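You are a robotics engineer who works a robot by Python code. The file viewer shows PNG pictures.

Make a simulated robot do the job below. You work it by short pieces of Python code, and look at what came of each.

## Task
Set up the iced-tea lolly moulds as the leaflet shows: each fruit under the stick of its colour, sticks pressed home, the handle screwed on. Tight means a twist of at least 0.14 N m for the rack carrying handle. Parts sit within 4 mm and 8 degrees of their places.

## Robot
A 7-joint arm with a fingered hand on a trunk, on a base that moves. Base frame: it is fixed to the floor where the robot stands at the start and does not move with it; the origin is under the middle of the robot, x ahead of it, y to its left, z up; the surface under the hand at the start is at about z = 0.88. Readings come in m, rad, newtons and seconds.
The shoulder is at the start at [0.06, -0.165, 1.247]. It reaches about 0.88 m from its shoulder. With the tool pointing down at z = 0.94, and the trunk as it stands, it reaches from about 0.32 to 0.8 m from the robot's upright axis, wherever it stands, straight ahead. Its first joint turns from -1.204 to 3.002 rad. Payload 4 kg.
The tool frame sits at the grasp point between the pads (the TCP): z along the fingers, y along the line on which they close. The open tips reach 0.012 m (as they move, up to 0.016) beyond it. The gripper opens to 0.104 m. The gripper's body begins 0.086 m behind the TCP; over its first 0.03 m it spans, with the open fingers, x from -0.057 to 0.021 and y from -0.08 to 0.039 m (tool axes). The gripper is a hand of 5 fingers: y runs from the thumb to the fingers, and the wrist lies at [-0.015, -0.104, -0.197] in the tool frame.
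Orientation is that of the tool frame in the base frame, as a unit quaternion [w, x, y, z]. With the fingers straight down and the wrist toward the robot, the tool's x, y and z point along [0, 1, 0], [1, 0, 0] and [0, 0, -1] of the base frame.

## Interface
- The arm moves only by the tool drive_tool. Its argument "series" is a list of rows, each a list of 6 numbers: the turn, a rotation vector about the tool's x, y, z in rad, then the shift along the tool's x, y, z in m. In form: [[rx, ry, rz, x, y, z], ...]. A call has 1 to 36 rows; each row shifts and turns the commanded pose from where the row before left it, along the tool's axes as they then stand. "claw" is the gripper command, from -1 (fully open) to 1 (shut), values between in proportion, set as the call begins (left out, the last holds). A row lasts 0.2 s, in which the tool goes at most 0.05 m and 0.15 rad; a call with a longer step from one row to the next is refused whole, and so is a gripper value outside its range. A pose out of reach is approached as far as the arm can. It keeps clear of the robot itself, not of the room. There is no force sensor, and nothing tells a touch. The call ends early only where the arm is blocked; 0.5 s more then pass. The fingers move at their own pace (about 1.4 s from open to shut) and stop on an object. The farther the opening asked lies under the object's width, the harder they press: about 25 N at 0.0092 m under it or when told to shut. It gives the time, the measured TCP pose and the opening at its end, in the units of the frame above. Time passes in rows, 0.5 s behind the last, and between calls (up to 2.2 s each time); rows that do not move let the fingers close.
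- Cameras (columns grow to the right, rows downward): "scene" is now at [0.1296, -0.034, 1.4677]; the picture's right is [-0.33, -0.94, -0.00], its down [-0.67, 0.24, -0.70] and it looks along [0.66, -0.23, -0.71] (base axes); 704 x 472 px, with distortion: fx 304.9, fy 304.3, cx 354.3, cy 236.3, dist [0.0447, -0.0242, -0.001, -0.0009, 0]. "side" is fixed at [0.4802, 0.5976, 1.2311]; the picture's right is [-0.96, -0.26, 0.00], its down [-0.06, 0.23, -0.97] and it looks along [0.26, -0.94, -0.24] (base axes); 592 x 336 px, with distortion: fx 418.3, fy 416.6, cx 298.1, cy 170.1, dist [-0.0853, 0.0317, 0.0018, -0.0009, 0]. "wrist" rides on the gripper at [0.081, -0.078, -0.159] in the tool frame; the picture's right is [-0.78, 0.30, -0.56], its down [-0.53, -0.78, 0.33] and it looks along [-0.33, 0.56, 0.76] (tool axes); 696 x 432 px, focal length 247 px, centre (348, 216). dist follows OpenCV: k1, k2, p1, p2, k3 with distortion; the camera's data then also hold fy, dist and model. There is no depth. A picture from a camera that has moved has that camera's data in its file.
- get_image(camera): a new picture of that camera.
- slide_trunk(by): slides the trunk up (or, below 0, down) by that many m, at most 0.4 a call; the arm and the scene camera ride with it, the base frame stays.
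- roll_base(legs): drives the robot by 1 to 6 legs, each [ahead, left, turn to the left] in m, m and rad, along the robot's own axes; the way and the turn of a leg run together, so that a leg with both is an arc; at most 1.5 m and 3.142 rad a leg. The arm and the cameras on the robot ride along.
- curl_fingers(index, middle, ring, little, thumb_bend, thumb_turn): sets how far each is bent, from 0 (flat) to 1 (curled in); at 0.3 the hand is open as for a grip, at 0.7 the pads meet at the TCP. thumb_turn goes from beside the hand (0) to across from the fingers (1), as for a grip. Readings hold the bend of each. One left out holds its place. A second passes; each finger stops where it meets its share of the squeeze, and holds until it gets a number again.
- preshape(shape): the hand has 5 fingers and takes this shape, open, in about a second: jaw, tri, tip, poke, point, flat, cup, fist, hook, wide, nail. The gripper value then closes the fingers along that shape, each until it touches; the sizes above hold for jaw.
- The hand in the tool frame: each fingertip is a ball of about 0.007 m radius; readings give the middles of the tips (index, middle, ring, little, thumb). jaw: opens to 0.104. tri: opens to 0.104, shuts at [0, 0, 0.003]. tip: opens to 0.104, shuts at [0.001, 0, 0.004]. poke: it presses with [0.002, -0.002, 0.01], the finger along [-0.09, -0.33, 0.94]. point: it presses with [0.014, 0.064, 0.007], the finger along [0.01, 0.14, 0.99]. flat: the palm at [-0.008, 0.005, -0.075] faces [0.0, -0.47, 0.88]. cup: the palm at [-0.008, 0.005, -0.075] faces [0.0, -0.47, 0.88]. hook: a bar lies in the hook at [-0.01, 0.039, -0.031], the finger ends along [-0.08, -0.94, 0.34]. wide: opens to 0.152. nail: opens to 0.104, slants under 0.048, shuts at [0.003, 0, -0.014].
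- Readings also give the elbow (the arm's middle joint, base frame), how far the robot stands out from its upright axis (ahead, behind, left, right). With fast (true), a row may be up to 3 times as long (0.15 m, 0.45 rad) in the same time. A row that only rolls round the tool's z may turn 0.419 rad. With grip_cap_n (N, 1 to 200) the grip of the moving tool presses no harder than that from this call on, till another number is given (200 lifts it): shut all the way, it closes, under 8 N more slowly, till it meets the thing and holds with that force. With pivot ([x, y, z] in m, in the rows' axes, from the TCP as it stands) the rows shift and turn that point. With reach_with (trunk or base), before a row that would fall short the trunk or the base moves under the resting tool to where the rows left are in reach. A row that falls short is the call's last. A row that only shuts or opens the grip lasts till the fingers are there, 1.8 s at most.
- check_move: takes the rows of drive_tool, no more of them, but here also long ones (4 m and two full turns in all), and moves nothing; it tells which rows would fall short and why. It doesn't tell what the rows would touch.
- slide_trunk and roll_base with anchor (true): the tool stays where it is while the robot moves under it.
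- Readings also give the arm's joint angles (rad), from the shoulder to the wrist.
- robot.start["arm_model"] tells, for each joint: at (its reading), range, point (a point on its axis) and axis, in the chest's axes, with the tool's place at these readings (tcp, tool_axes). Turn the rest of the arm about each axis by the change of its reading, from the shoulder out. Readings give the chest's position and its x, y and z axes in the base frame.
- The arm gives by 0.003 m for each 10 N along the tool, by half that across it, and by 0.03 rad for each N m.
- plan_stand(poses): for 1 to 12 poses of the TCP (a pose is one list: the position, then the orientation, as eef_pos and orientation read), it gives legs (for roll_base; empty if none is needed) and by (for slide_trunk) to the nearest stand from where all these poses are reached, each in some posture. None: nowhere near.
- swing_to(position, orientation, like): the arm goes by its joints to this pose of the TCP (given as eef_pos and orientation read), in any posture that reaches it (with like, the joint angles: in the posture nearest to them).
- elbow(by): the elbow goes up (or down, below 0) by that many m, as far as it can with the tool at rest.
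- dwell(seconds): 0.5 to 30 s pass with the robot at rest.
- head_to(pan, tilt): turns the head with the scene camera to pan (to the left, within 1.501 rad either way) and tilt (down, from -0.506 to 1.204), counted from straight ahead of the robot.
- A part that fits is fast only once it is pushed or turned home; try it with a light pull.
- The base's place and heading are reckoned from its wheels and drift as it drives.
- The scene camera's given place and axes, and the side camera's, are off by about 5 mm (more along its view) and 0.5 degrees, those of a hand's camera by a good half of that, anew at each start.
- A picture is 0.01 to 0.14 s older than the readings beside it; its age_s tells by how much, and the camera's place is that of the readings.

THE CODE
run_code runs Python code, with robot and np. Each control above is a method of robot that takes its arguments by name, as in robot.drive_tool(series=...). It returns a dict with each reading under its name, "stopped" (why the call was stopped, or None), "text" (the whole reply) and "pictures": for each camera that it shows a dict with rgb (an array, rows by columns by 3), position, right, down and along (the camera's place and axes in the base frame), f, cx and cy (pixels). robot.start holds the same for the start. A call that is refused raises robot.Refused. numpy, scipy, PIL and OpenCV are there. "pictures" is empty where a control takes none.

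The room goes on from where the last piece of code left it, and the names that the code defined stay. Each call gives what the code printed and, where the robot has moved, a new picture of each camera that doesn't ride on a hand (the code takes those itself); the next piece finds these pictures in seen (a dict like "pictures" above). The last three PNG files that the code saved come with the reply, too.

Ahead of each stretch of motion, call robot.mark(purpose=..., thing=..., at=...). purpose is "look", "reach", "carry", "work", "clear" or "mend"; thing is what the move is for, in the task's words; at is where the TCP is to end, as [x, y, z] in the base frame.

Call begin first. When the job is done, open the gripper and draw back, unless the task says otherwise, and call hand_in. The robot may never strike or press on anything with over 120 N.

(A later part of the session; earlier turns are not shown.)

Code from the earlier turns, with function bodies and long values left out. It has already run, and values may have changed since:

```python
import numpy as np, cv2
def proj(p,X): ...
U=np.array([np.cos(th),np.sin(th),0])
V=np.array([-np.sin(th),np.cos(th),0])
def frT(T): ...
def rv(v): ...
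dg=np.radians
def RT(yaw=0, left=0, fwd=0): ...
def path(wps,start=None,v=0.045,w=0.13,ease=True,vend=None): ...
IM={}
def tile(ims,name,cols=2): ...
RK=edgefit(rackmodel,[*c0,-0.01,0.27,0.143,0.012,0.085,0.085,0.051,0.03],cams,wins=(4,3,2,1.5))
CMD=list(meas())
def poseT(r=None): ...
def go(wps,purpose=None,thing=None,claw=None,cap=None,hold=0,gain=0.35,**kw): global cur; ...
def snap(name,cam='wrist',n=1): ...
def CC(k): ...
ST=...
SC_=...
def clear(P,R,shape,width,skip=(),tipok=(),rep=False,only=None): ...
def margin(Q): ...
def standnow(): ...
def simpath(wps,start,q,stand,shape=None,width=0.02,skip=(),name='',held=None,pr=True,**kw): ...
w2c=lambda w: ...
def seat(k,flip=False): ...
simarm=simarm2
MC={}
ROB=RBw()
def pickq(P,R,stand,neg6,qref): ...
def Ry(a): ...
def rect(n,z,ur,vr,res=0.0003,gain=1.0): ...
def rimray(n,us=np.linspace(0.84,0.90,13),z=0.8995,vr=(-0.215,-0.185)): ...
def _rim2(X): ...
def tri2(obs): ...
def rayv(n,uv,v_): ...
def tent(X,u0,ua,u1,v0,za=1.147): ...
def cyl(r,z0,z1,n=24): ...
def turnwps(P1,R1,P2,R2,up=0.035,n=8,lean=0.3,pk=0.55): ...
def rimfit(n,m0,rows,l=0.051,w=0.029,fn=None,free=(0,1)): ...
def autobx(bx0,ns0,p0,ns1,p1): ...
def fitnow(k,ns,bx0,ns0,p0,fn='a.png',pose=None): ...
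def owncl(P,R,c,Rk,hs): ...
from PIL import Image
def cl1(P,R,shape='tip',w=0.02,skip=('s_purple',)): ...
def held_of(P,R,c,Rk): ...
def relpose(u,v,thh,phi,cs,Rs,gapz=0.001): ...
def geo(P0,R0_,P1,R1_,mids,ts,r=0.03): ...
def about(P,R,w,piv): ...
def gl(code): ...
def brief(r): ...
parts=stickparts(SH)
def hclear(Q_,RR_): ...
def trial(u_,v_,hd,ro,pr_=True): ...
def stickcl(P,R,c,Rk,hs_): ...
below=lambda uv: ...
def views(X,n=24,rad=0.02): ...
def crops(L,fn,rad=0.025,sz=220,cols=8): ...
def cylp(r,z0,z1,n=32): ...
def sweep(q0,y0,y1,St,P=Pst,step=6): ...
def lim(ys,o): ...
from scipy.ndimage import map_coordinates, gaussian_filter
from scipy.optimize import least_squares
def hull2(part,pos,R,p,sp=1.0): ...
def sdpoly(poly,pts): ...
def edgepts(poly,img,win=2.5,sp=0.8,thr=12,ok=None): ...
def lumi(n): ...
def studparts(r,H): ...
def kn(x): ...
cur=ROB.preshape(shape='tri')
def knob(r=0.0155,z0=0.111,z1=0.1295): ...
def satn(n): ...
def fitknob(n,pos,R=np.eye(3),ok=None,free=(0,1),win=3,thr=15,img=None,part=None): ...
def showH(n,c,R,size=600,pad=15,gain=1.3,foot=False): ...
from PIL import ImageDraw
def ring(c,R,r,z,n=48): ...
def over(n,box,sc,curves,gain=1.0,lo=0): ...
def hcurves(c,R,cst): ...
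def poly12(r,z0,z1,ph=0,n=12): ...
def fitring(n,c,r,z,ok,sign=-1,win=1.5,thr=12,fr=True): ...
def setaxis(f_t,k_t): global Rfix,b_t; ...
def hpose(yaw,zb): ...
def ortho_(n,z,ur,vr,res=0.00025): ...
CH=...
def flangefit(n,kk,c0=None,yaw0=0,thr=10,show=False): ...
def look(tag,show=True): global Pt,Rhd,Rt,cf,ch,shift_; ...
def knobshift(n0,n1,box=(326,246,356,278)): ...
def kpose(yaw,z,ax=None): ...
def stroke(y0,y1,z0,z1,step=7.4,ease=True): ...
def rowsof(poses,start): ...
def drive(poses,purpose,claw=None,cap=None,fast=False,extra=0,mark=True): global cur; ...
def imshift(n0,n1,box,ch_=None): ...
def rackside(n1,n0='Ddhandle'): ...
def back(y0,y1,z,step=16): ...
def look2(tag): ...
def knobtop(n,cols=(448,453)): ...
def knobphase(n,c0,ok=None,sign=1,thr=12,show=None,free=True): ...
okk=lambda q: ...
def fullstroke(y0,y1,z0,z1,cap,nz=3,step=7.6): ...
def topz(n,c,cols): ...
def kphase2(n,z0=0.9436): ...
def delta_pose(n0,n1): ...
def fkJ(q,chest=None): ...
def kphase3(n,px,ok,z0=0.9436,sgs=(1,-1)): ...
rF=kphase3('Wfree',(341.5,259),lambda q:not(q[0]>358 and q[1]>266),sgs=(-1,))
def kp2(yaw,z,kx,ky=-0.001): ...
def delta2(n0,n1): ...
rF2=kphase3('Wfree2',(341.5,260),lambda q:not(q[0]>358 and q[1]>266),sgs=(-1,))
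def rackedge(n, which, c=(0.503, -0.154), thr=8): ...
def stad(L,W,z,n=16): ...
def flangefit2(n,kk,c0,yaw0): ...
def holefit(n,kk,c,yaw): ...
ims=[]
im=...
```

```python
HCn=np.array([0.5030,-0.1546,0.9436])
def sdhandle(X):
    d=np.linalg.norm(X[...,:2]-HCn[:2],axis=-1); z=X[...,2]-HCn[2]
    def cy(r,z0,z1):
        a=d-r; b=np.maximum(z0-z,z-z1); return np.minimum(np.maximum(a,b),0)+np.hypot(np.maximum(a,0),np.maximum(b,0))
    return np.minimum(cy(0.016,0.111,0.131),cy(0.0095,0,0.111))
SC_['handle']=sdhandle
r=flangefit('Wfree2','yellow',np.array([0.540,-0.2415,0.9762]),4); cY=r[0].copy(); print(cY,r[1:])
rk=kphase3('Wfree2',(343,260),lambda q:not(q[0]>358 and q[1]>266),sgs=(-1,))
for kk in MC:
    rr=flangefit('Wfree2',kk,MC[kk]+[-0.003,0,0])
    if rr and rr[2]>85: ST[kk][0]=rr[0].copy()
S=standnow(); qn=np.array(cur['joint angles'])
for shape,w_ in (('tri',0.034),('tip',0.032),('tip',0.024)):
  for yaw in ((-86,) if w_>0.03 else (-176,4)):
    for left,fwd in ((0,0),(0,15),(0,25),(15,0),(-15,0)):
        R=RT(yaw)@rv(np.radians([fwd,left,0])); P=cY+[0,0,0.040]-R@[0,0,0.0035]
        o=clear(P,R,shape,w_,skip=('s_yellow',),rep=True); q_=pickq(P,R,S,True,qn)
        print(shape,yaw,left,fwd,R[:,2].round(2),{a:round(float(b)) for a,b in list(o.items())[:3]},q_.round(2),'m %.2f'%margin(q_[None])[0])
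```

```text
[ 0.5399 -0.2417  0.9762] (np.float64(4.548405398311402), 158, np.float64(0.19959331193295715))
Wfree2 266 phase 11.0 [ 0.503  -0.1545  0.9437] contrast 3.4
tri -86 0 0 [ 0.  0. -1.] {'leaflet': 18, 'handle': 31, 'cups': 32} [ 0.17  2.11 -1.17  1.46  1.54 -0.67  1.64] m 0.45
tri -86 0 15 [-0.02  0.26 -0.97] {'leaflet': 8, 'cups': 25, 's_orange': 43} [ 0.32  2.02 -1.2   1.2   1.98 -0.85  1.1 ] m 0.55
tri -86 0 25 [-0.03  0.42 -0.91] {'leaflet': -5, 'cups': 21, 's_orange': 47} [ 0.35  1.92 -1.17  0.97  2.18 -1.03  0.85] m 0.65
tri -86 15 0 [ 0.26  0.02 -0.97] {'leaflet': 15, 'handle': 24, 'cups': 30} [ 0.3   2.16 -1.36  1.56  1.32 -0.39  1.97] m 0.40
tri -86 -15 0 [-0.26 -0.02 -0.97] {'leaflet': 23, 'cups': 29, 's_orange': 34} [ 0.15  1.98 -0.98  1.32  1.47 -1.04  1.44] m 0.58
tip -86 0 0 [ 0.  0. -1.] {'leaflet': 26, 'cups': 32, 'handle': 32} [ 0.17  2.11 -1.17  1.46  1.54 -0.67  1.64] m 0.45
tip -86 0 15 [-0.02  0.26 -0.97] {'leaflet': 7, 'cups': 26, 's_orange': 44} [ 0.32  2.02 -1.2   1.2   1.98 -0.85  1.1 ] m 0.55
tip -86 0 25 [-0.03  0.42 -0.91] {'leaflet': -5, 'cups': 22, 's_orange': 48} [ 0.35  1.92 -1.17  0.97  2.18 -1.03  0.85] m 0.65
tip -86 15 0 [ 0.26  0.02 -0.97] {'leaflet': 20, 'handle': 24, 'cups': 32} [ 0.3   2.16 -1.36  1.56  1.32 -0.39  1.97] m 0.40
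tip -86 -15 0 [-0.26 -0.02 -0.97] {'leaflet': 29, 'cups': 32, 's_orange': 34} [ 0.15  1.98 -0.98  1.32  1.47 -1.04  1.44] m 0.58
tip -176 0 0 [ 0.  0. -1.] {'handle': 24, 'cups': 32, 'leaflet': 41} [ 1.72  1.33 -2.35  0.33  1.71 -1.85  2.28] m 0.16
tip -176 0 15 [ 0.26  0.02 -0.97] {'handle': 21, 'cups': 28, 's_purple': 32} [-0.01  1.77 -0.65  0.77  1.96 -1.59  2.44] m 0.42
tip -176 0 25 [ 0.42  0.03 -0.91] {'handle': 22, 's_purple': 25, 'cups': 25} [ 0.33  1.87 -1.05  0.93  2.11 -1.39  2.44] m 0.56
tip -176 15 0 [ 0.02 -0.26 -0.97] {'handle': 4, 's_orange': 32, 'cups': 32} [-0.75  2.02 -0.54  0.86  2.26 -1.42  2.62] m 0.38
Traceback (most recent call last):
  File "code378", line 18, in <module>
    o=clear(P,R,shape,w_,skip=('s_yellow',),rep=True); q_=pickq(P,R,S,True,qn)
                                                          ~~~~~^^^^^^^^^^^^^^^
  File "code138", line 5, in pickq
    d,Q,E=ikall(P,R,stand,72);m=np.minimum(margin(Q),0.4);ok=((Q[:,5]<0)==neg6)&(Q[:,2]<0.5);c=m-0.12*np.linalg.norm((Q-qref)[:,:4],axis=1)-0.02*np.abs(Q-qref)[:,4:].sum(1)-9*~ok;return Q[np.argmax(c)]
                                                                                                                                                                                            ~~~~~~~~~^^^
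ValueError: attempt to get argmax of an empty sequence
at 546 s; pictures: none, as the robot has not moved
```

```python
Pt,Rt=IM['Wfree2']['pose']; kt=Rt.T@(rk[2]+[0,0,0.12]-Pt); print('knob in tool',kt*1000)
KC=CMD[0]+CMD[1]@[kt[0],kt[1],0.0024]; AX=KC[:2].copy(); zk=KC[2]+0.0008; print(KC)
p0=kp2(-137,zk,0.0012)
ps=[p0]*5+[kp2(-137,zk-0.001,0.0012)]
for s in np.linspace(0,1,9)[1:]:
    f_=min(1,s*1.6); ps.append(kp2(-137-23*s,zk-0.001-0.0008*s,0.0012-0.0038*(0.7*f_+0.3*s)))
o=np.array(simarm(qn,[p[0] for p in ps],[p[1] for p in ps],S)); print(o[-1,:9].round(2))
drive(ps,'work',claw=1,cap=20)
snap('Wload3','wrist',8); snap('Dload3','side',8); q_load=np.array(cur['joint angles'])
rackside('Dload3','Dfree2')
tile([over(x,(312,230,374,292),10,[],gain=1.5,lo=0) for x in ('Wload2','Wfree2','Wload3')],'a.png',cols=3)
```

```text
knob in tool [-1.7555 -0.6837 -2.1153]
[ 0.5033 -0.1551  1.0586]
[ 0.17  2.01 -0.84  1.35  1.83 -1.65  2.56  0.    0.36]
t 549.6 stop None P [ 0.5027 -0.1569  1.0632] w 0.0198 q [ 0.18  2.03 -0.84  1.38  1.83 -1.65  2.57]
  err mm [-0.3  1.2  2.6] deg [0.19 0.33 0.57] tips [[10.5, 15.3, 3.3], [-9.2, 18.7, 3.9], [-6.4, -19.9, 2.5]]
Dload3 {'red': [-0.02, 0.03], 'purple': [-0.01, 0.02], 'green': [-0.02, -0.03], 'blue': [0.0, 0.08], 'cornerL': [-0.04, 0.03], 'cornerF': [-0.05, -0.02], 'packet': [-0.02, 0.04]}
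at 550 s; pictures: scene, side, a.png
```

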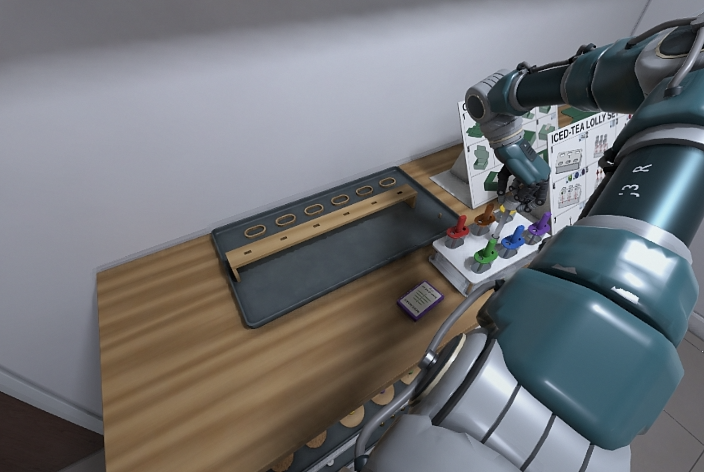

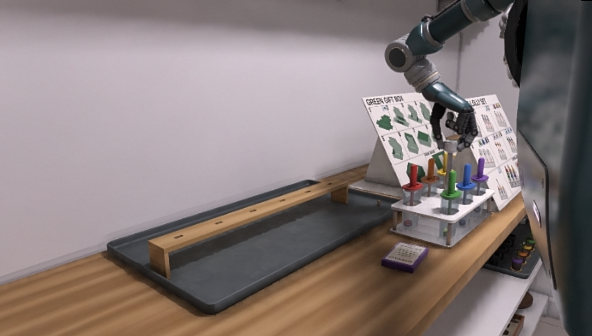

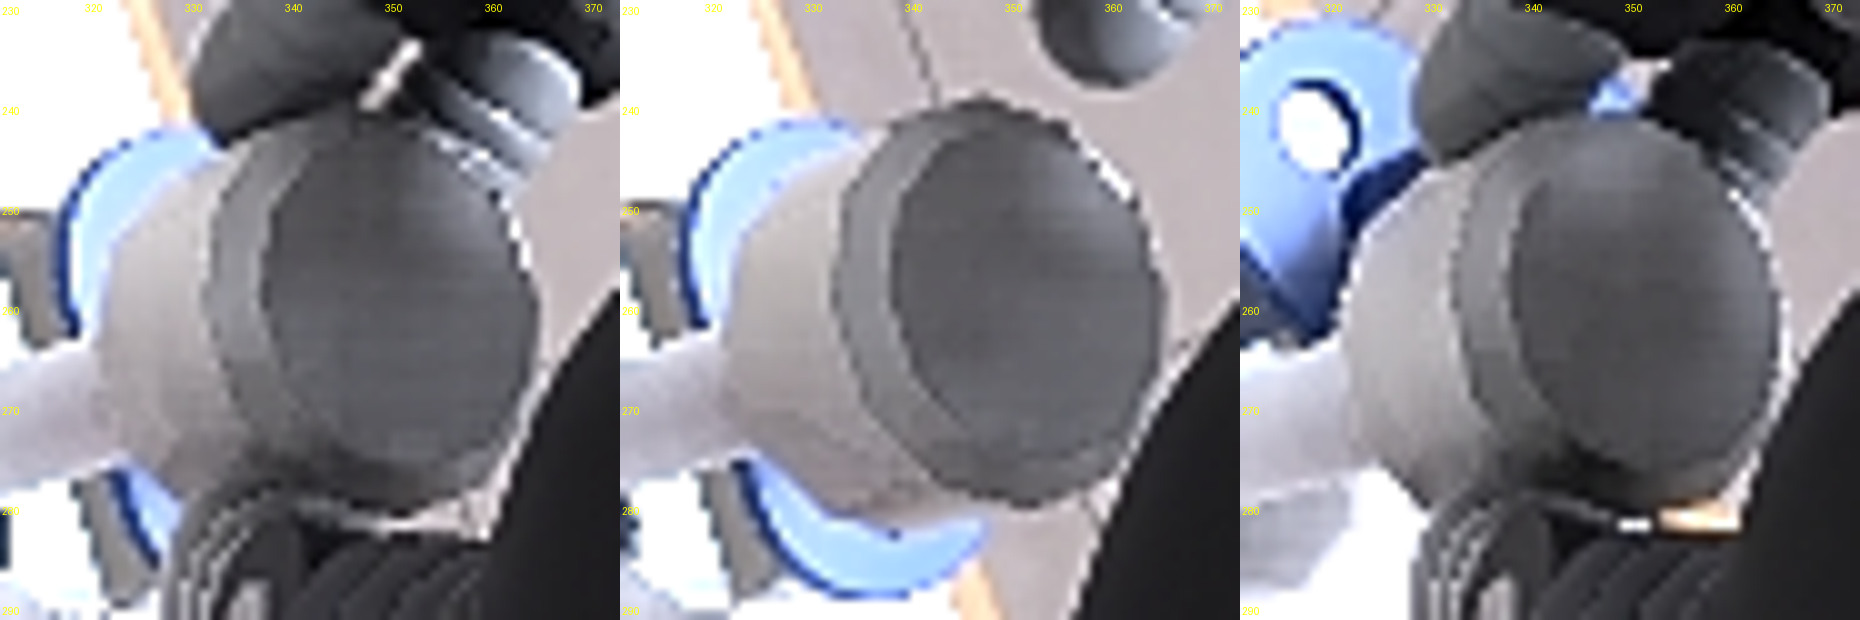

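```python
drive([(CMD[0].copy(),CMD[1].copy())]*2,'clear',claw=w2c(0.056))
snap('Wfree3','wrist',8)
print(delta2('Wload3','Wfree3'))
print(poseT() if callable(poseT) else poseT)
print(cur['joint angles'])
```

```text
t 551.4 stop None P [ 0.5029 -0.1576  1.0618] w 0.0558 q [ 0.18  2.03 -0.83  1.37  1.84 -1.66  2.57]
  err mm [-0.3  1.3  1.3] deg [0.26 0.25 0.15] tips [[8.4, 34.2, 4.1], [-9.6, 35.0, 3.4], [-0.6, -36.1, 3.3]]
near 119 far 142 med 0.10 rot deg [ 0.301 -0.162 -0.541] tcp mm [ 0.65  0.38 -0.64] twist N m 0.31
None
(array([ 0.5032, -0.1579,  1.06  ]), array([[ 0.342 , -0.9397,  0.    ],
       [-0.9397, -0.342 ,  0.    ],
       [ 0.    ,  0.    , -1.    ]]))
[0.178, 2.03, -0.834, 1.372, 1.838, -1.656, 2.573]
at 551 s; pictures: scene, side
```

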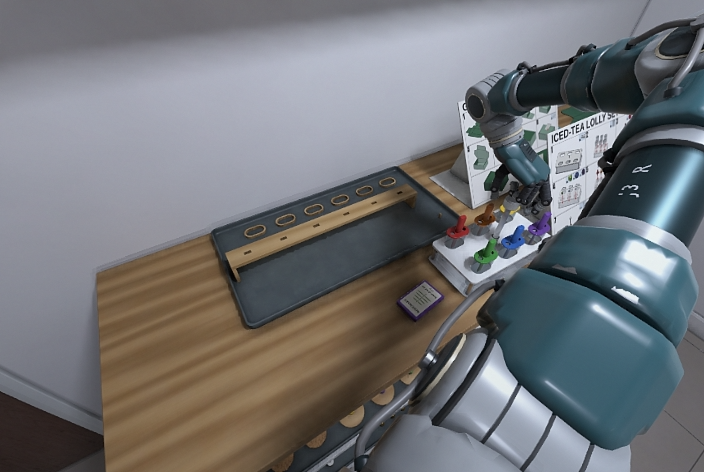

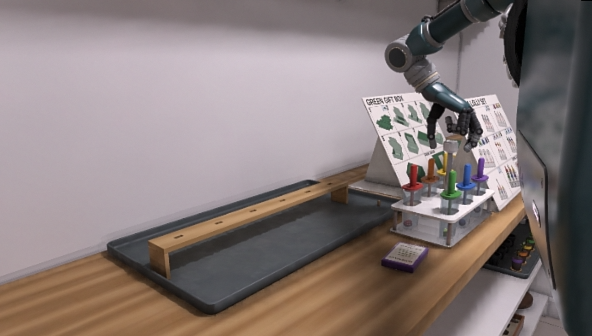

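```python
import inspect
from PIL import Image
Image.fromarray(IM['Wfree3']['rgb'].astype(np.uint8)).resize((1392,864),Image.LANCZOS).save('a.png')
for n in ['Wfree3','Wload3']:
    for k in ['red','orange','yellow','green','blue','purple']:
        try: print(n,k,flangefit(n,k))
        except Exception as e: print(n,k,e)
    print(rackedge(n,1),rackedge(n,-1))
cY=np.array([0.5399,-0.2417,0.9762])
print(ST)
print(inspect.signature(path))
```

```text
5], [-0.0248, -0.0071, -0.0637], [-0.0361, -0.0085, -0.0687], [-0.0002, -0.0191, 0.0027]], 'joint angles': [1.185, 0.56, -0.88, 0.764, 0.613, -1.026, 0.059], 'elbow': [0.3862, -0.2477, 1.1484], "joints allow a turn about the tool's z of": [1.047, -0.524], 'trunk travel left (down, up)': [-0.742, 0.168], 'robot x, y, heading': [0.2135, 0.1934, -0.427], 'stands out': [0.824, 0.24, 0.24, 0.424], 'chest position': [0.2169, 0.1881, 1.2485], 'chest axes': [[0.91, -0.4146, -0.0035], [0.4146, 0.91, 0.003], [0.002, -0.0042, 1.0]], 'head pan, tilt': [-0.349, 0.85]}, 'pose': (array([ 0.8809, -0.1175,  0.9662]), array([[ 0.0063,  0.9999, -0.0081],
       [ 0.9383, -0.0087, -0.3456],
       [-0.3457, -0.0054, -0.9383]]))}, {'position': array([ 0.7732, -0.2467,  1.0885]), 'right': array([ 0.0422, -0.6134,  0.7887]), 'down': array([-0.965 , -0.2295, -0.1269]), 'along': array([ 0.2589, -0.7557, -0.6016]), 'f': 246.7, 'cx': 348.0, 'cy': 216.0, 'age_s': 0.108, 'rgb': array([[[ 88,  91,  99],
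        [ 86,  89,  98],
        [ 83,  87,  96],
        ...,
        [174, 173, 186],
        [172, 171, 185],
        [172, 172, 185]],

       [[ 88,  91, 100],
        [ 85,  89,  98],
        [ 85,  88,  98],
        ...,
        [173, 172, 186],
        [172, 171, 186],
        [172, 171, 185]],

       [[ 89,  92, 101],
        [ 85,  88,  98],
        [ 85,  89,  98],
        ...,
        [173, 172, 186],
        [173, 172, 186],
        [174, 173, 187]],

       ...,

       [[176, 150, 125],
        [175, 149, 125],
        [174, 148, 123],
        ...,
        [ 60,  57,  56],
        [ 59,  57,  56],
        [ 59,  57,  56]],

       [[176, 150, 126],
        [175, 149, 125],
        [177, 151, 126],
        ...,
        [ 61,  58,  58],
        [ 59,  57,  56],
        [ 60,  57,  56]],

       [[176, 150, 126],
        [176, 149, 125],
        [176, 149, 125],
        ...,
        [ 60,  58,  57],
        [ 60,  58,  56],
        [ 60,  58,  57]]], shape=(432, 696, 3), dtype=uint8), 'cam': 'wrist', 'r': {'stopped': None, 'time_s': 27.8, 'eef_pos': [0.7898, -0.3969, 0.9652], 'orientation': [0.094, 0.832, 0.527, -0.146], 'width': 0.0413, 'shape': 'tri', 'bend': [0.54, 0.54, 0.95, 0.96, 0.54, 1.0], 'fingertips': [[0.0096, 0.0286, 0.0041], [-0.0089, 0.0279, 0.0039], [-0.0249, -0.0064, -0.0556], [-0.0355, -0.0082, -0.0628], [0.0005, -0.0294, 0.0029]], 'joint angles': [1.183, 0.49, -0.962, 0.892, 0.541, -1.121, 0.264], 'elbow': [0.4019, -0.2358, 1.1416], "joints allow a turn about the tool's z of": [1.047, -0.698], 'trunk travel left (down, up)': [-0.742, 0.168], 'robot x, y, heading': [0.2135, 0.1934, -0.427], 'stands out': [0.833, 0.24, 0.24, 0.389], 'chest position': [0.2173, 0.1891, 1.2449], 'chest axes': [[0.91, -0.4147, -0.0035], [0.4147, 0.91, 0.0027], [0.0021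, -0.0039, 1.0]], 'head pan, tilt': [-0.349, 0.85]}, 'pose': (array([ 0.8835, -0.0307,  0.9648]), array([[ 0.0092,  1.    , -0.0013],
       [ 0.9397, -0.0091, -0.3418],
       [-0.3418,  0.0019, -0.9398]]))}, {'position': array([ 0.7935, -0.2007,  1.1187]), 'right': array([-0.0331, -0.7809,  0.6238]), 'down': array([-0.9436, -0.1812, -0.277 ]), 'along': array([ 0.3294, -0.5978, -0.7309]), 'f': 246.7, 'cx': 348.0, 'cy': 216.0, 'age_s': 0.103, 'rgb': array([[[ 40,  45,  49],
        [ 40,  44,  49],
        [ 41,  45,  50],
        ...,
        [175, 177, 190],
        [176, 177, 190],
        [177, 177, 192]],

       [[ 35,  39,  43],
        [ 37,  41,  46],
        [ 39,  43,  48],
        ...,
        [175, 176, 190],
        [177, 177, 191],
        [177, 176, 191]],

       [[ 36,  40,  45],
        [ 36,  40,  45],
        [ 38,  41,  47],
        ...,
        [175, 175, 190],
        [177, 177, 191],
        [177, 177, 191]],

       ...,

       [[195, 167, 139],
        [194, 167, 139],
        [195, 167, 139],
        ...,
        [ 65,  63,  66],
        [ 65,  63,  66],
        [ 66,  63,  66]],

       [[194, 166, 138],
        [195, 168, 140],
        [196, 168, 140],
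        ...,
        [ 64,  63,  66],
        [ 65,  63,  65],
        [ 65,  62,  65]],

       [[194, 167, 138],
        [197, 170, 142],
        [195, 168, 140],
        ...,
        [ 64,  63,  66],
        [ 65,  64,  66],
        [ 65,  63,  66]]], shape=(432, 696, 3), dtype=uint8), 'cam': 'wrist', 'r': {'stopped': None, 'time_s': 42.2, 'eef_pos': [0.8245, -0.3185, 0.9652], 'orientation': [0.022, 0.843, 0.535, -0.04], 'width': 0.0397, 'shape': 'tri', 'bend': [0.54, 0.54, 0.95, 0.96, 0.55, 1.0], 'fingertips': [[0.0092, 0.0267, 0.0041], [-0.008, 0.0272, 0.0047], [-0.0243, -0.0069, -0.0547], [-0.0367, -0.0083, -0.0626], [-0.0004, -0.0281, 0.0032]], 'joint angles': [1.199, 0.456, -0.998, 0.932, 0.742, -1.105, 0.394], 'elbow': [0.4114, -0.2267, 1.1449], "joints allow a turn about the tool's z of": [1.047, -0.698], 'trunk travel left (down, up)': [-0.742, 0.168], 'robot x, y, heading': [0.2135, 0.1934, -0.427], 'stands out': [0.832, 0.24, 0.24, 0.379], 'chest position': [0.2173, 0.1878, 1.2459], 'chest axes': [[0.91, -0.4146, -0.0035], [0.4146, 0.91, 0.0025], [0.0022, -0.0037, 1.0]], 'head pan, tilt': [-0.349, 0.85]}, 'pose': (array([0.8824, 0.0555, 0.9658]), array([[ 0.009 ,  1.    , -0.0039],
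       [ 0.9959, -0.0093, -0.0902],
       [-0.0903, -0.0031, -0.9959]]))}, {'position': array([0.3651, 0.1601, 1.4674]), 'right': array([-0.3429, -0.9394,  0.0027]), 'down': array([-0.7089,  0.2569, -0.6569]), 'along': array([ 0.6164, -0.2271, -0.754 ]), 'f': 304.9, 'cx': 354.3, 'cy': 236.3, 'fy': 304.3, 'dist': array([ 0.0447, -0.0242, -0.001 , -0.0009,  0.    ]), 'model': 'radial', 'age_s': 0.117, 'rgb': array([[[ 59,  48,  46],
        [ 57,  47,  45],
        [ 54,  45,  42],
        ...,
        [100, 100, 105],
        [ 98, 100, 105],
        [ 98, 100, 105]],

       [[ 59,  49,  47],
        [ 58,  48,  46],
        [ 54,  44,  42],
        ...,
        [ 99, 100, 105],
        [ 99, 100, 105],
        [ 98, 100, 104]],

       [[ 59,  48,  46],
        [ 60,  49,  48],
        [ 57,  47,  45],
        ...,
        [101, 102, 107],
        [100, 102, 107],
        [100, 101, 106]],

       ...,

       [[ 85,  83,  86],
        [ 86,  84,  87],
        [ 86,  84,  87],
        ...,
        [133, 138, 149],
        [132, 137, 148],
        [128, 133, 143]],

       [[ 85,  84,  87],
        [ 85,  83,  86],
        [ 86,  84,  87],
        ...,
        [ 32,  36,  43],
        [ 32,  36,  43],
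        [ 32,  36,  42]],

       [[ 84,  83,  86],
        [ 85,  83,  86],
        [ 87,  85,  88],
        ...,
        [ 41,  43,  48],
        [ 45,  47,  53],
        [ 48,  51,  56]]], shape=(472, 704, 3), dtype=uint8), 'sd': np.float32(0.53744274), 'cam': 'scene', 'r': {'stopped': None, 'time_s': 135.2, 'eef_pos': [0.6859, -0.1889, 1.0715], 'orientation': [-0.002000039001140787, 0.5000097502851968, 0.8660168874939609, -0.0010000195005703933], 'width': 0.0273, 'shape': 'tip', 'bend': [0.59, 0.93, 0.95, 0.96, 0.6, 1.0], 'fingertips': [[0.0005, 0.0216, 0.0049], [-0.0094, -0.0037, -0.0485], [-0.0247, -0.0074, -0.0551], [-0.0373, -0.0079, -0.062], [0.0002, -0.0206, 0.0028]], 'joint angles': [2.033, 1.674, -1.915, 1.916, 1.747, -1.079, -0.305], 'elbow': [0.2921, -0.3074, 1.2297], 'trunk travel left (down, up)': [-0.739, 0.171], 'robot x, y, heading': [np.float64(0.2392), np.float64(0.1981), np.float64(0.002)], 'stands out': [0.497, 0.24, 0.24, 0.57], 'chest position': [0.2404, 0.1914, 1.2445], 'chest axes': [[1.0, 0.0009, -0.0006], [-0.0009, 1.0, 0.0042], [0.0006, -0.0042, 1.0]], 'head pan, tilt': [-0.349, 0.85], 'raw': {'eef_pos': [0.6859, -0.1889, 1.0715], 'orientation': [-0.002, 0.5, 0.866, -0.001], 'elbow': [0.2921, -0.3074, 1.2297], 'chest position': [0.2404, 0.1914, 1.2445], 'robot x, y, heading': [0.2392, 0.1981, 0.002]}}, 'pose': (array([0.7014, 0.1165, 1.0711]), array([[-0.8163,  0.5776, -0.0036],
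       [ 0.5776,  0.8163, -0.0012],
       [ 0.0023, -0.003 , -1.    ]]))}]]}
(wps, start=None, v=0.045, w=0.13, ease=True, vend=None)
at 551 s; pictures: a.png
```

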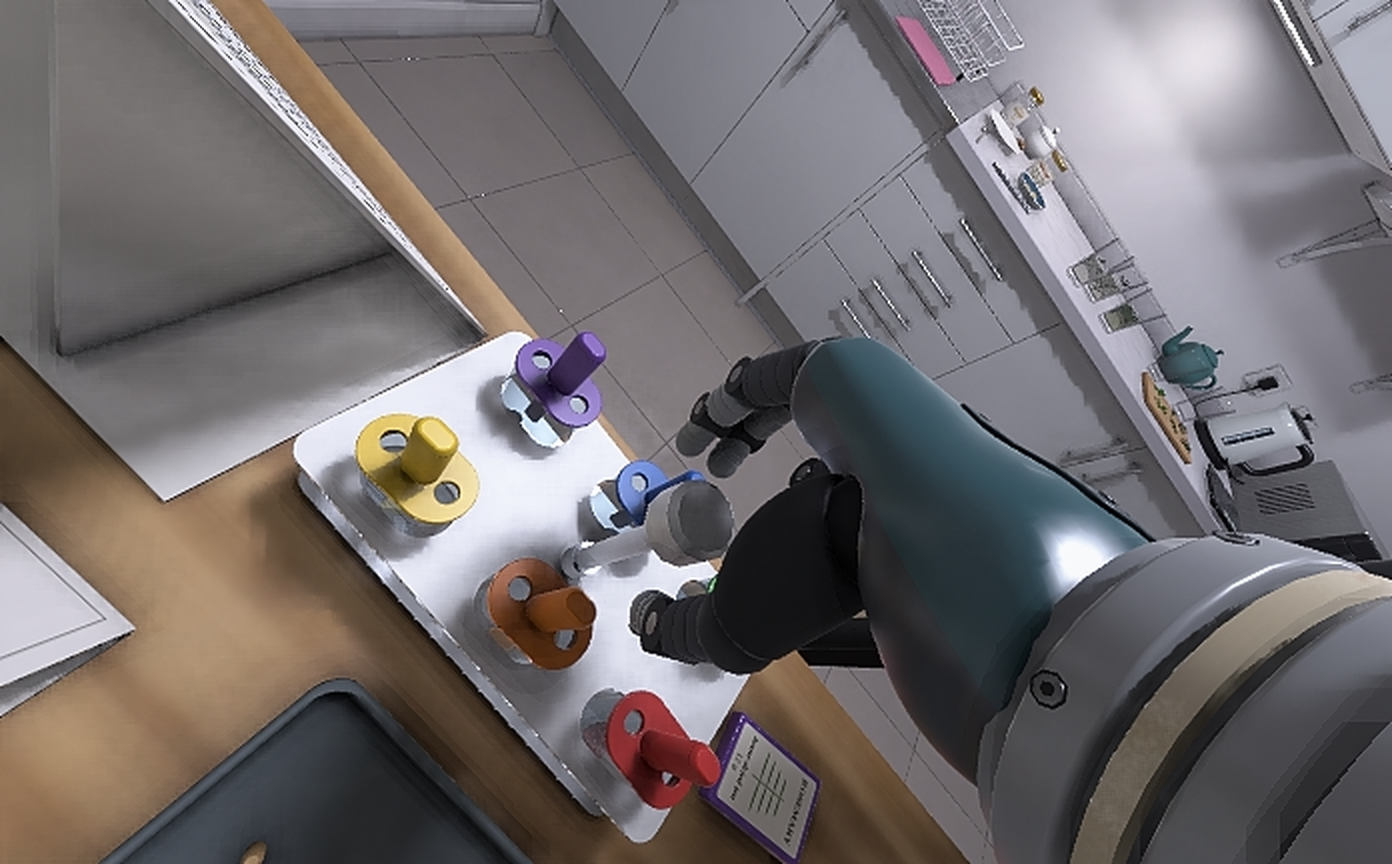

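```python
for n in ['Wfree3']:
    for k in ['red','orange','yellow','green','blue','purple']:
        try: print(n,k,flangefit(n,k))
        except Exception as e: print(n,k,e)
    print(rackedge(n,1),rackedge(n,-1))
print(list(SC_.keys()))
print({k:np.round(v,4) for k,v in MC.items()})
a,u,v=ortho_('Wfree3',0.9762,(0.44,0.57),(-0.28,-0.03),res=0.0002)
Image.fromarray(np.clip(a,0,255).astype(np.uint8)).save('a.png')
```

```text
Wfree3 red (array([ 0.5475, -0.0715,  0.9762]), np.float64(-6.201378369836843), 168, np.float64(0.15672919561702958))
Wfree3 orange (array([ 0.5434, -0.1564,  0.9762]), np.float64(0.09186529160166748), 167, np.float64(0.20533705231129717))
Wfree3 yellow (array([ 0.5404, -0.2419,  0.9762]), np.float64(3.909727136932578), 185, np.float64(0.1930985818083229))
Wfree3 green None
Wfree3 blue (array([ 0.4604, -0.154 ,  0.9762]), np.float64(-9.507260958702926), 65, np.float64(0.14403055790304198))
Wfree3 purple (array([ 0.4563, -0.2393,  0.9762]), np.float64(0.5326313522149855), 118, np.float64(0.2985120882767085))
(np.float64(0.5778214057938803), np.float64(-1.761457358275279), np.float64(0.06729187010023896)) (np.float64(0.4335714288226482), np.float64(-1.7515010992057929), np.float64(0.6571894183409754))
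['counter', 'wall', 'floor', 'rim', 'bench', 'legs', 'rings', 'rack', 'cups', 'handle', 'leaflet', 'gleaf', 'packet', 'shelf', 's_yellow', 's_red', 's_orange', 's_green', 's_purple', 's_blue', 'rim2']
{'red': array([ 0.5482, -0.0691,  0.9762]), 'orange': array([ 0.5466, -0.1537,  0.9762]), 'yellow': array([ 0.5455, -0.2382,  0.9762]), 'green': array([ 0.4642, -0.0691,  0.9762]), 'blue': array([ 0.4622, -0.1531,  0.9762]), 'purple': array([ 0.4615, -0.2394,  0.9762])}
at 551 s; pictures: a.png
```

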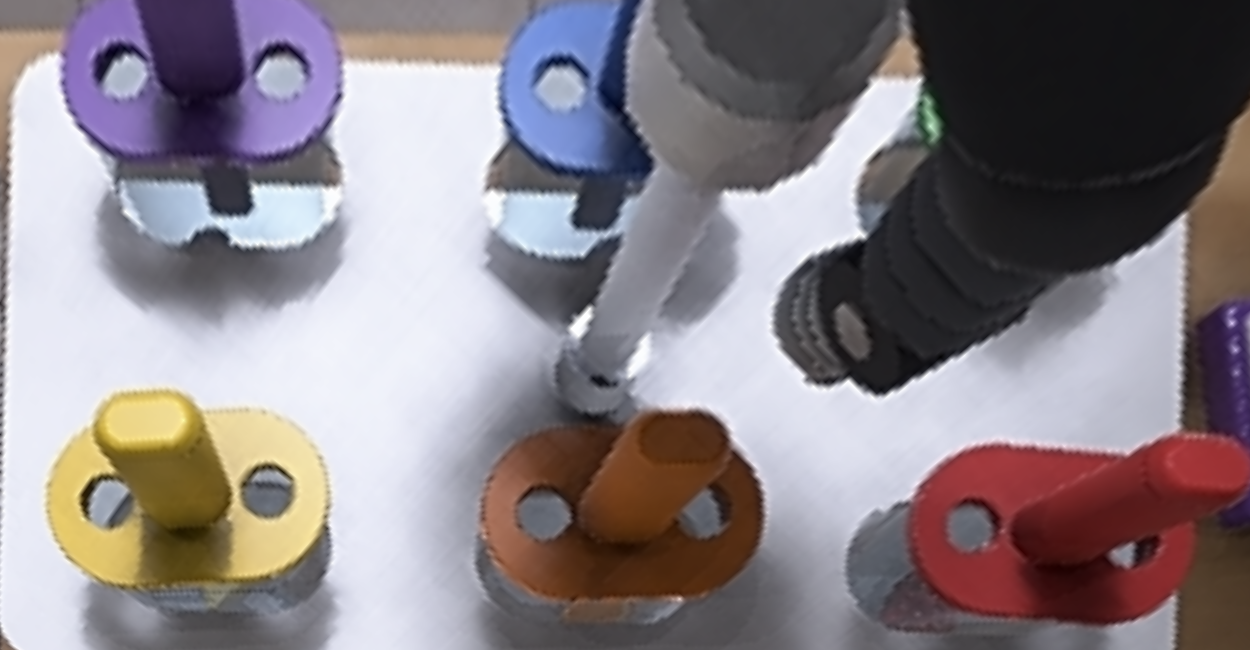

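```python
import linecache
ks=[k for k in linecache.cache.keys() if 'site-packages' not in k and '/lib/' not in k]
print(len(ks),ks[-5:])
hits=[]
for k in ks:
    e=linecache.cache[k]
    if len(e)<3: continue
    s=''.join(e[2])
    if 'red' in s and ('twist' in s.lower() or 'about(' in s or 'pivot' in s): hits.append((k,len(s)))
print(hits)
print([ (np.round(np.asarray(p).min(0),4),np.round(np.asarray(p).max(0),4)) for p in parts])
```

```text
385 ['code380', 'code381', 'code382', 'code383', 'code384']
[('code384', 428)]
[(array([-0.0093, -0.0048,  0.0054]), array([0.0093, 0.0048, 0.0499])), (array([-0.0276, -0.0169,  0.0005]), array([0.0276, 0.0169, 0.0049])), (array([-0.0224, -0.0129, -0.0041]), array([0.0224, 0.0129, 0.    ])), (array([-0.0061, -0.0021, -0.0509]), array([0.0061, 0.0021, 0.    ]))]
at 551 s; pictures: none, as the robot has not moved
```

```python
cY=np.array([0.5401,-0.2418,0.9762])
st0=poseT(); q0=np.array(cur['joint angles']); S=standnow(); print(S)
P0,R0_=st0
def cand(yaw,tilt=(0,0,0),w=0.034,zg=0.040,ymid=None):
    R=RT(yaw)@rv(np.radians(tilt)); P=cY+[0,0,zg]-R@np.array([0,0,0.0035])
    ymid=-150 if ymid is None else ymid
    wps=[(P0+[0,0,0.034],RT(ymid),0.02),(np.array([0.5*(P0[0]+P[0]),0.5*(P0[1]+P[1]),1.10]),rv([0,0,dg(0.5*(ymid-yaw))])@R),(P+[0,0,0.04],R,0.02),(P,R,0.015)]
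    return wps,P,R
for yaw,tilt,ym in [(-86,(0,0,0),-145),(-86,(0,-15,0),-145),(-86,(0,15,0),-145),(-176,(0,0,0),-155),(-176,(15,0,0),-155),(-176,(-15,0,0),-155),(-176,(0,15,0),-155),(-176,(0,-15,0),-155)]:
    wps,P,R=cand(yaw,tilt,ymid=ym)
    simpath(wps,st0,q0,S,'tri',0.056,skip=('s_yellow',),name=str((yaw,tilt)))
    print('     at grip',clear(P,R,'tri',0.034,skip=('s_yellow',),rep=True))
```

```text
[0.1333 0.431  0.3011 1.255 ]
(-86, (0, 0, 0)) rows 14 ikerr 0.0mm jm 0.37 arm 0.118 body 0.155 dq 0.11 q [ 0.45  2.05 -1.25  1.46  1.39 -0.83  1.61] E [ 0.28 -0.02  1.39] {'leaflet': 10.9, 'handle': 11.6, 's_blue': 27.2}
     at grip {'leaflet': np.float64(17.8), 'handle': np.float64(31.6), 'cups': np.float64(31.8), 's_orange': np.float64(34.6), 's_purple': np.float64(48.8)}
(-86, (0, -15, 0)) rows 15 ikerr 0.0mm jm 0.37 arm 0.117 body 0.158 dq 0.15 q [ 0.25  1.96 -1.01  1.32  1.42 -1.09  1.43] E [ 0.32 -0.02  1.37] {'handle': 11.6, 'leaflet': 11.9, 's_blue': 27.1}
     at grip {'leaflet': np.float64(23.3), 'cups': np.float64(29.5), 's_orange': np.float64(33.8), 'handle': np.float64(41.0), 'rack': np.float64(61.9)}
(-86, (0, 15, 0)) rows 15 ikerr 0.0mm jm 0.30 arm 0.116 body 0.144 dq 0.13 q [ 0.58  2.13 -1.44  1.56  1.25 -0.55  1.87] E [ 0.24 -0.01  1.4 ] {'leaflet': 10.2, 'handle': 11.6, 's_blue': 27.1}
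     at grip {'leaflet': np.float64(14.9), 'handle': np.float64(24.2), 'cups': np.float64(30.1), 's_purple': np.float64(32.4), 's_orange': np.float64(35.6)}
(-176, (0, 0, 0)) rows 10 ikerr 61.2mm jm 0.02 arm 0.116 body 0.162 dq 0.47 q [-1.13  1.88  0.15  0.35  2.18 -1.77  2.25] E [0.43 0.02 1.28] {'handle': 11.8, 's_blue': 28.0, 's_orange': 28.6}
     at grip {'handle': np.float64(23.9), 'cups': np.float64(32.6), 's_purple': np.float64(38.9), 'leaflet': np.float64(41.0), 's_orange': np.float64(48.1)}
(-176, (15, 0, 0)) rows 11 ikerr 0.0mm jm 0.32 arm 0.097 body 0.162 dq 0.14 q [ 0.12  1.74 -0.68  0.76  1.85 -1.63  2.45] E [ 0.35 -0.02  1.3 ] {'handle': 11.8, 's_purple': 23.3, 's_blue': 27.9}
     at grip {'handle': np.float64(20.8), 's_purple': np.float64(27.8), 'cups': np.float64(28.6), 'leaflet': np.float64(36.1), 's_orange': np.float64(50.0)}
(-176, (-15, 0, 0)) rows 11 ikerr 286.9mm jm 0.02 arm 0.073 body 0.162 dq 0.47 q [-1.13  1.97  0.14  0.2   2.26 -1.9   2.1 ] E [0.45 0.04 1.3 ] {'handle': 11.8, 'cups': 26.1, 's_blue': 28.0}
     at grip {'cups': np.float64(26.1), 'handle': np.float64(31.3), 'leaflet': np.float64(40.4), 's_purple': np.float64(46.1), 's_orange': np.float64(46.4)}
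(-176, (0, 15, 0)) rows 11 ikerr 0.0mm jm 0.27 arm 0.121 body 0.161 dq 0.17 q [-0.44  1.75 -0.18  0.86  1.62 -1.7   2.73] E [ 0.38 -0.01  1.3 ] {'handle': 4.6, 's_blue': 27.9, 's_orange': 28.6}
     at grip {'handle': np.float64(4.6), 's_orange': np.float64(31.7), 'cups': np.float64(32.6), 's_purple': np.float64(37.8), 'leaflet': np.float64(47.3)}
(-176, (0, -15, 0)) rows 11 ikerr 327.1mm jm 0.02 arm 0.097 body 0.162 dq 0.63 q [-1.13  1.92  0.25  0.05  2.64 -1.99  1.79] E [0.44 0.03 1.29] {'handle': 11.8, 'leaflet': 13.9, 's_blue': 28.0}
     at grip {'leaflet': np.float64(14.8), 'cups': np.float64(32.6), 'handle': np.float64(39.3), 's_purple': np.float64(39.4), 's_orange': np.float64(61.0)}
at 551 s; pictures: none, as the robot has not moved
```

```python
wps,PY,RY=cand(-86,(0,-10,0),ymid=-145)
w1=[wps[0],wps[1],(PY+[0,0.0,0.035],RY,0.015)]
s1,q1,o=simpath(w1,st0,q0,S,'tri',0.056,name='hover')
s2,q2,o=simpath([(PY,RY,0.012)],s1,q1,S,'tri',0.034,skip=('s_yellow',),name='down')
print(clear(*s1,'tri',0.056,rep=True))
if o[:,8].min()>0.2:
    go(w1,'reach','yellow stick')
    snap('Wy0','wrist',4); snap('Dy0','side',4); snap('Sy0','scene',4)
    print(flangefit('Wy0','yellow',cY,4), rackedge('Wy0',1))
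    Image.fromarray(IM['Wy0']['rgb'].astype(np.uint8)).resize((1392,864),Image.LANCZOS).save('a.png')
```

```text
hover      rows 12 ikerr 0.0mm jm 0.37 arm 0.150 body 0.158 dq 0.15 q [ 0.34  2.04 -1.06  1.38  1.46 -1.05  1.43] E [ 0.29 -0.01  1.39] {'leaflet': 11.4, 'handle': 11.6, 's_blue': 27.1}
down       rows 4 ikerr 0.0mm jm 0.53 arm 0.117 body 0.166 dq 0.02 q [ 0.33  1.99 -1.1   1.37  1.42 -1.    1.49] E [ 0.3  -0.02  1.38] {'leaflet': 15.6, 'cups': 30.2, 's_orange': 34.1}
{'leaflet': np.float64(11.4), 's_yellow': np.float64(29.2), 'handle': np.float64(34.8), 's_orange': np.float64(41.3), 'cups': np.float64(66.3)}
t 554.3 stop None P [ 0.5391 -0.2411  1.0561] w 0.0558 q [ 0.38  2.07 -1.05  1.4   1.44 -1.09  1.43]
  err mm [-1.5  1.4  1.2] deg [0.03 0.07 0.18] rows 12  eef-cam [-0.3 -1.4  0.5]
(array([ 0.5395, -0.2413,  0.9762]), np.float64(5.339464888936621), 154, np.float64(0.15539771946490627)) (np.float64(0.5709138129818683), np.float64(-1.4712012889369188), np.float64(0.10137535356569138))
at 554 s; pictures: scene, side, a.png
```

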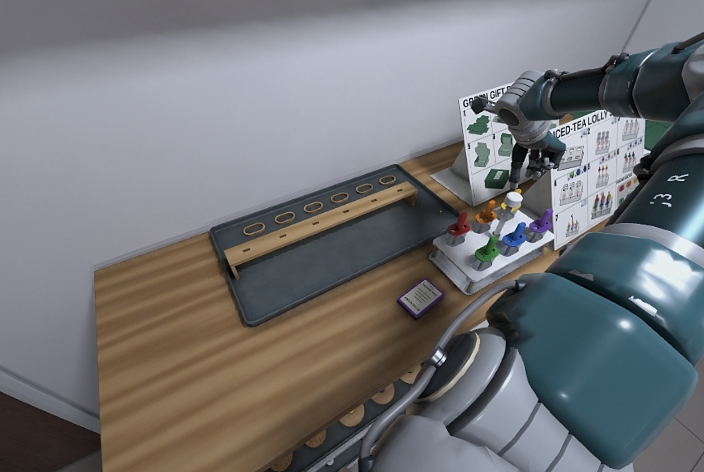

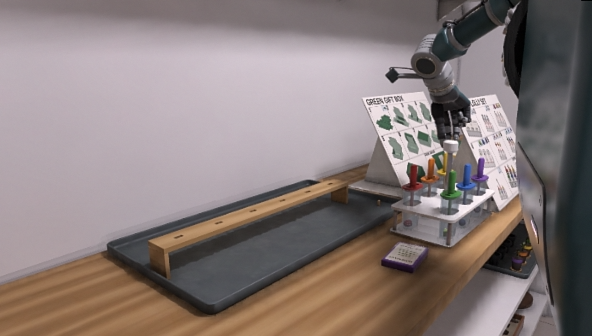

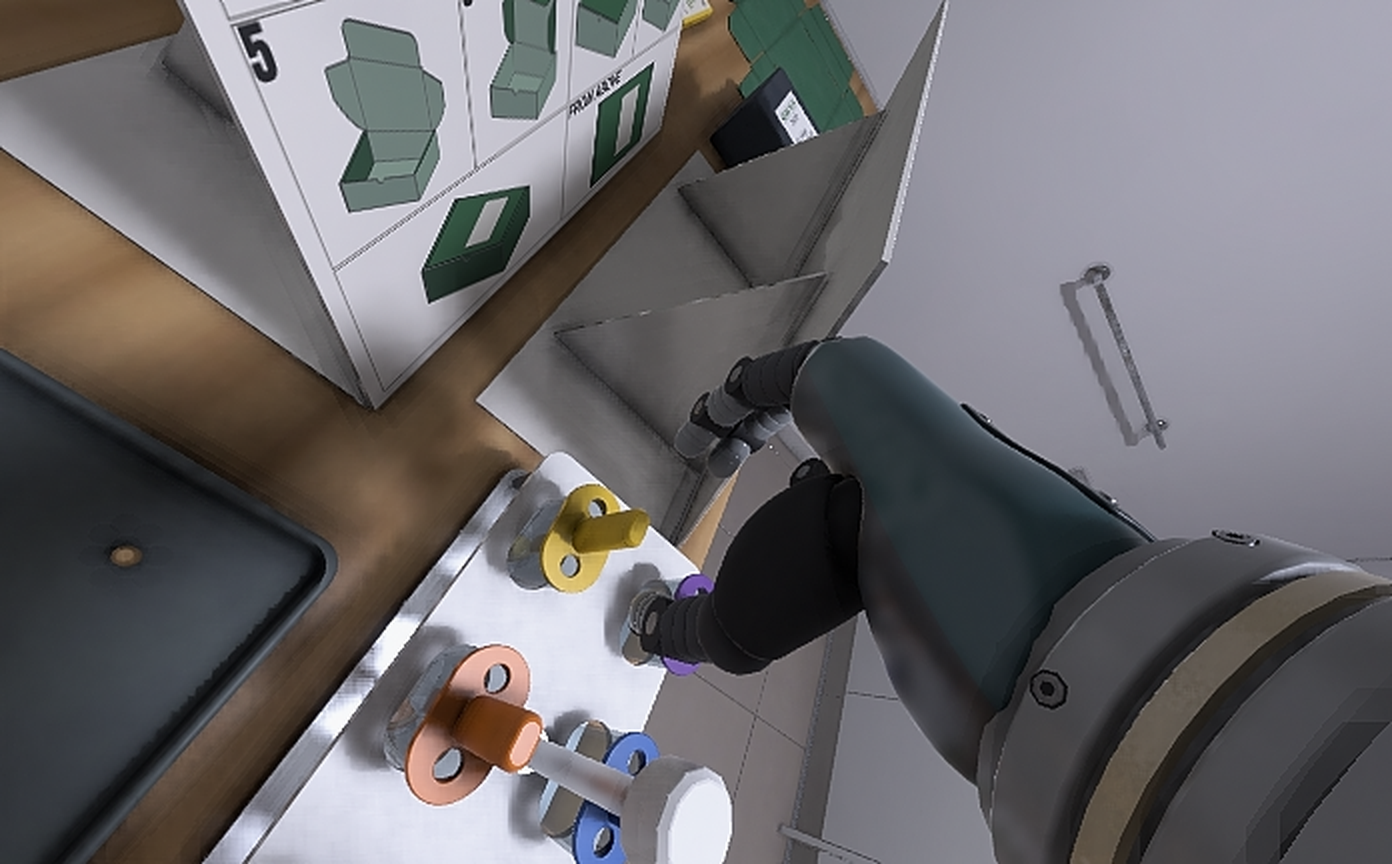

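```python
cY=np.array([0.5397,-0.2415,0.9762]); RY=RT(-85.5)@rv(np.radians([0,-10,0]))
PY=cY+[0,0,0.040]-RY@np.array([0,0,0.0035])
go([(PY,RY,0.012)],'reach','yellow stick',claw=w2c(0.030))
snap('Wy1','wrist',4); snap('Sy1','scene',4)
f=flangefit('Wy1','yellow',cY,5); print(f, rackedge('Wy1',1))
P,R=IM['Wy1']['pose']
print('stick axis in tool',(R.T@(f[0]+[0,0,0.04]-P)*1000).round(1),(np.array(cur['fingertips'])[[0,1,4]]*1000).round(1))
Image.fromarray(IM['Wy1']['rgb'].astype(np.uint8)).crop((230,150,470,380)).resize((960,920),Image.LANCZOS).save('a.png')
```

```text
t 555.5 stop None P [ 0.5403 -0.2408  1.0215] w 0.0290 q [ 0.37  2.02 -1.09  1.4   1.4  -1.03  1.48]
  err mm [0.3 0.5 1.2] deg [0.   0.11 0.05] rows 4  eef-cam [-0.7  0.3  1.2]
(array([ 0.5394, -0.2417,  0.9762]), np.float64(4.012314258550191), 162, np.float64(0.18348335484330752)) (np.float64(0.5716618097493306), np.float64(-0.9406862810450607), np.float64(0.8184581090974752))
stick axis in tool [-0.4  0.5  4.4] [[  8.3  18.    2.9]
 [ -8.9  20.    2.3]
 [  1.3 -13.4   1.3]]
at 555 s; pictures: scene, side, a.png
```

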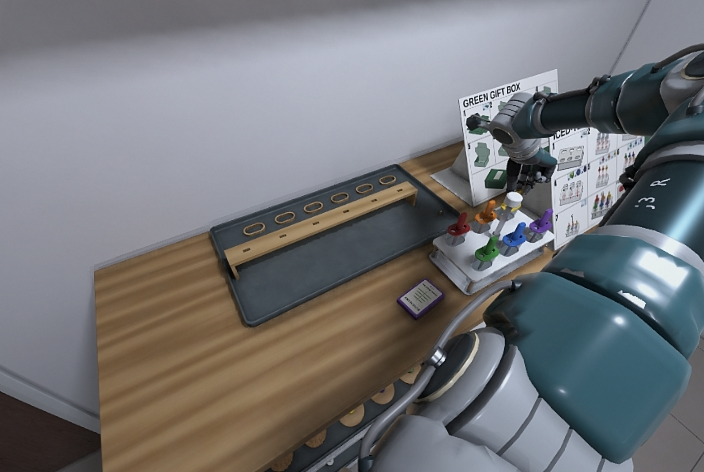

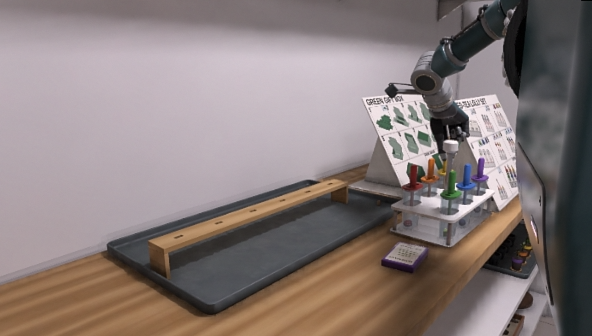

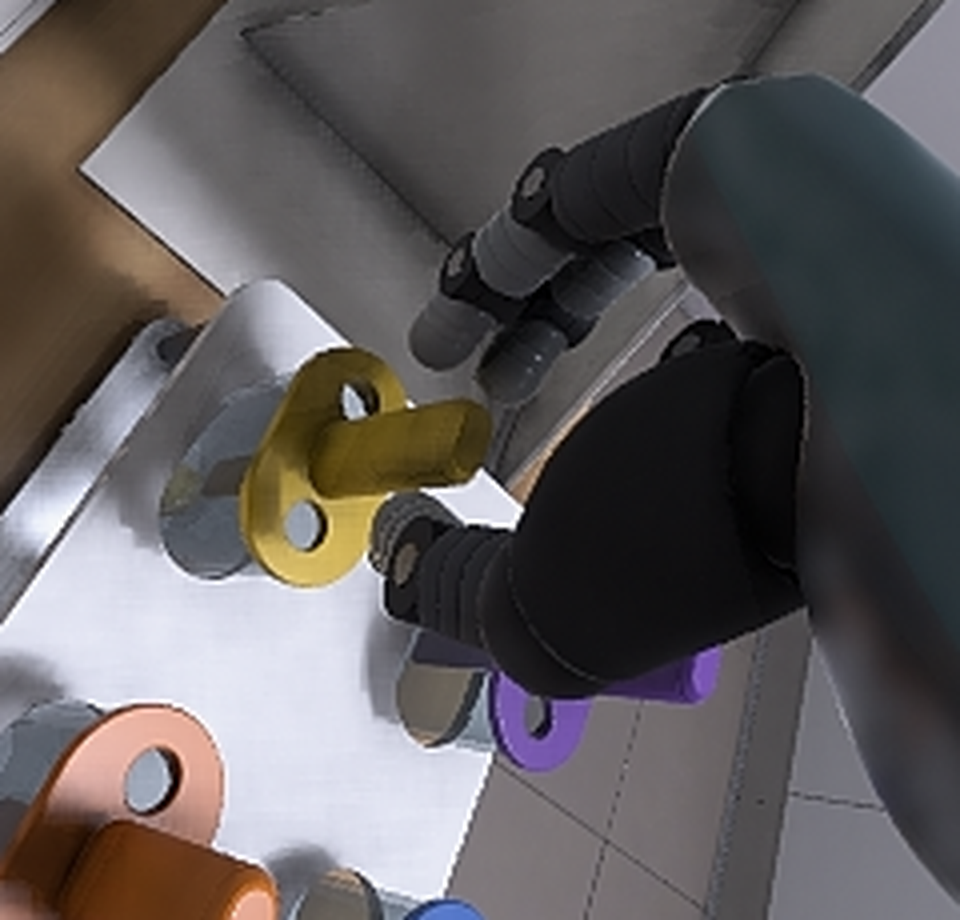

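```python
r=ROB.get_image(camera='wrist')
print(r['time_s'],r['width'],(np.array(r['fingertips'])[[0,1,4]]*1000).round(1),r['bend'])
snap('Wy1b','wrist',4)
f=flangefit('Wy1b','yellow',cY,5); print(f)
Image.fromarray(IM['Wy1b']['rgb'].astype(np.uint8)).crop((230,150,470,380)).resize((960,920),Image.LANCZOS).save('a.png')
```

```text
Traceback (most recent call last):
  File "code390", line 2, in <module>
    print(r['time_s'],r['width'],(np.array(r['fingertips'])[[0,1,4]]*1000).round(1),r['bend'])
          ~^^^^^^^^^^
KeyError: 'time_s'
at 555 s; pictures: none, as the robot has not moved
```

```python
print(r.keys())
snap('Wy1b','wrist',4)
f=flangefit('Wy1b','yellow',cY,5); print(f)
print(cur['width'],cur['bend'],cur['fingertips'])
from PIL import ImageDraw
p=CC('Wy1b'); P,R=IM['Wy1b']['pose']
im=Image.fromarray(p['rgb'].astype(np.uint8)).crop((230,150,470,380)).resize((960,920),Image.LANCZOS); d=ImageDraw.Draw(im)
def pj(X):
    D=X-p['position']; z=D@p['along']; return np.array([p['cx']+p['f']*(D@p['right'])/z,p['cy']+p['f']*(D@p['down'])/z]),z
for t in list(np.array(cur['fingertips'])[[0,1,4]])+[np.array([0,-0.022,0.003])]:
    q_,z=pj(P+R@t); q_=(q_+0.5-[230,150])*4; r_=0.007*p['f']/z*4
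    d.ellipse([q_[0]-r_,q_[1]-r_,q_[0]+r_,q_[1]+r_],outline='red')
im.save('a.png')
```

```text
dict_keys(['stopped', 'text', 'taken', 'pictures'])
(array([ 0.5394, -0.2417,  0.9762]), np.float64(3.8568225198329698), 161, np.float64(0.17874297693119306))
0.029 [0.63, 0.61, 0.96, 0.97, 0.61, 1.0] [[0.0083, 0.018, 0.0029], [-0.0089, 0.02, 0.0023], [-0.025, -0.0067, -0.0576], [-0.0363, -0.0081, -0.0627], [0.0013, -0.0134, 0.0013]]
at 555 s; pictures: a.png
```

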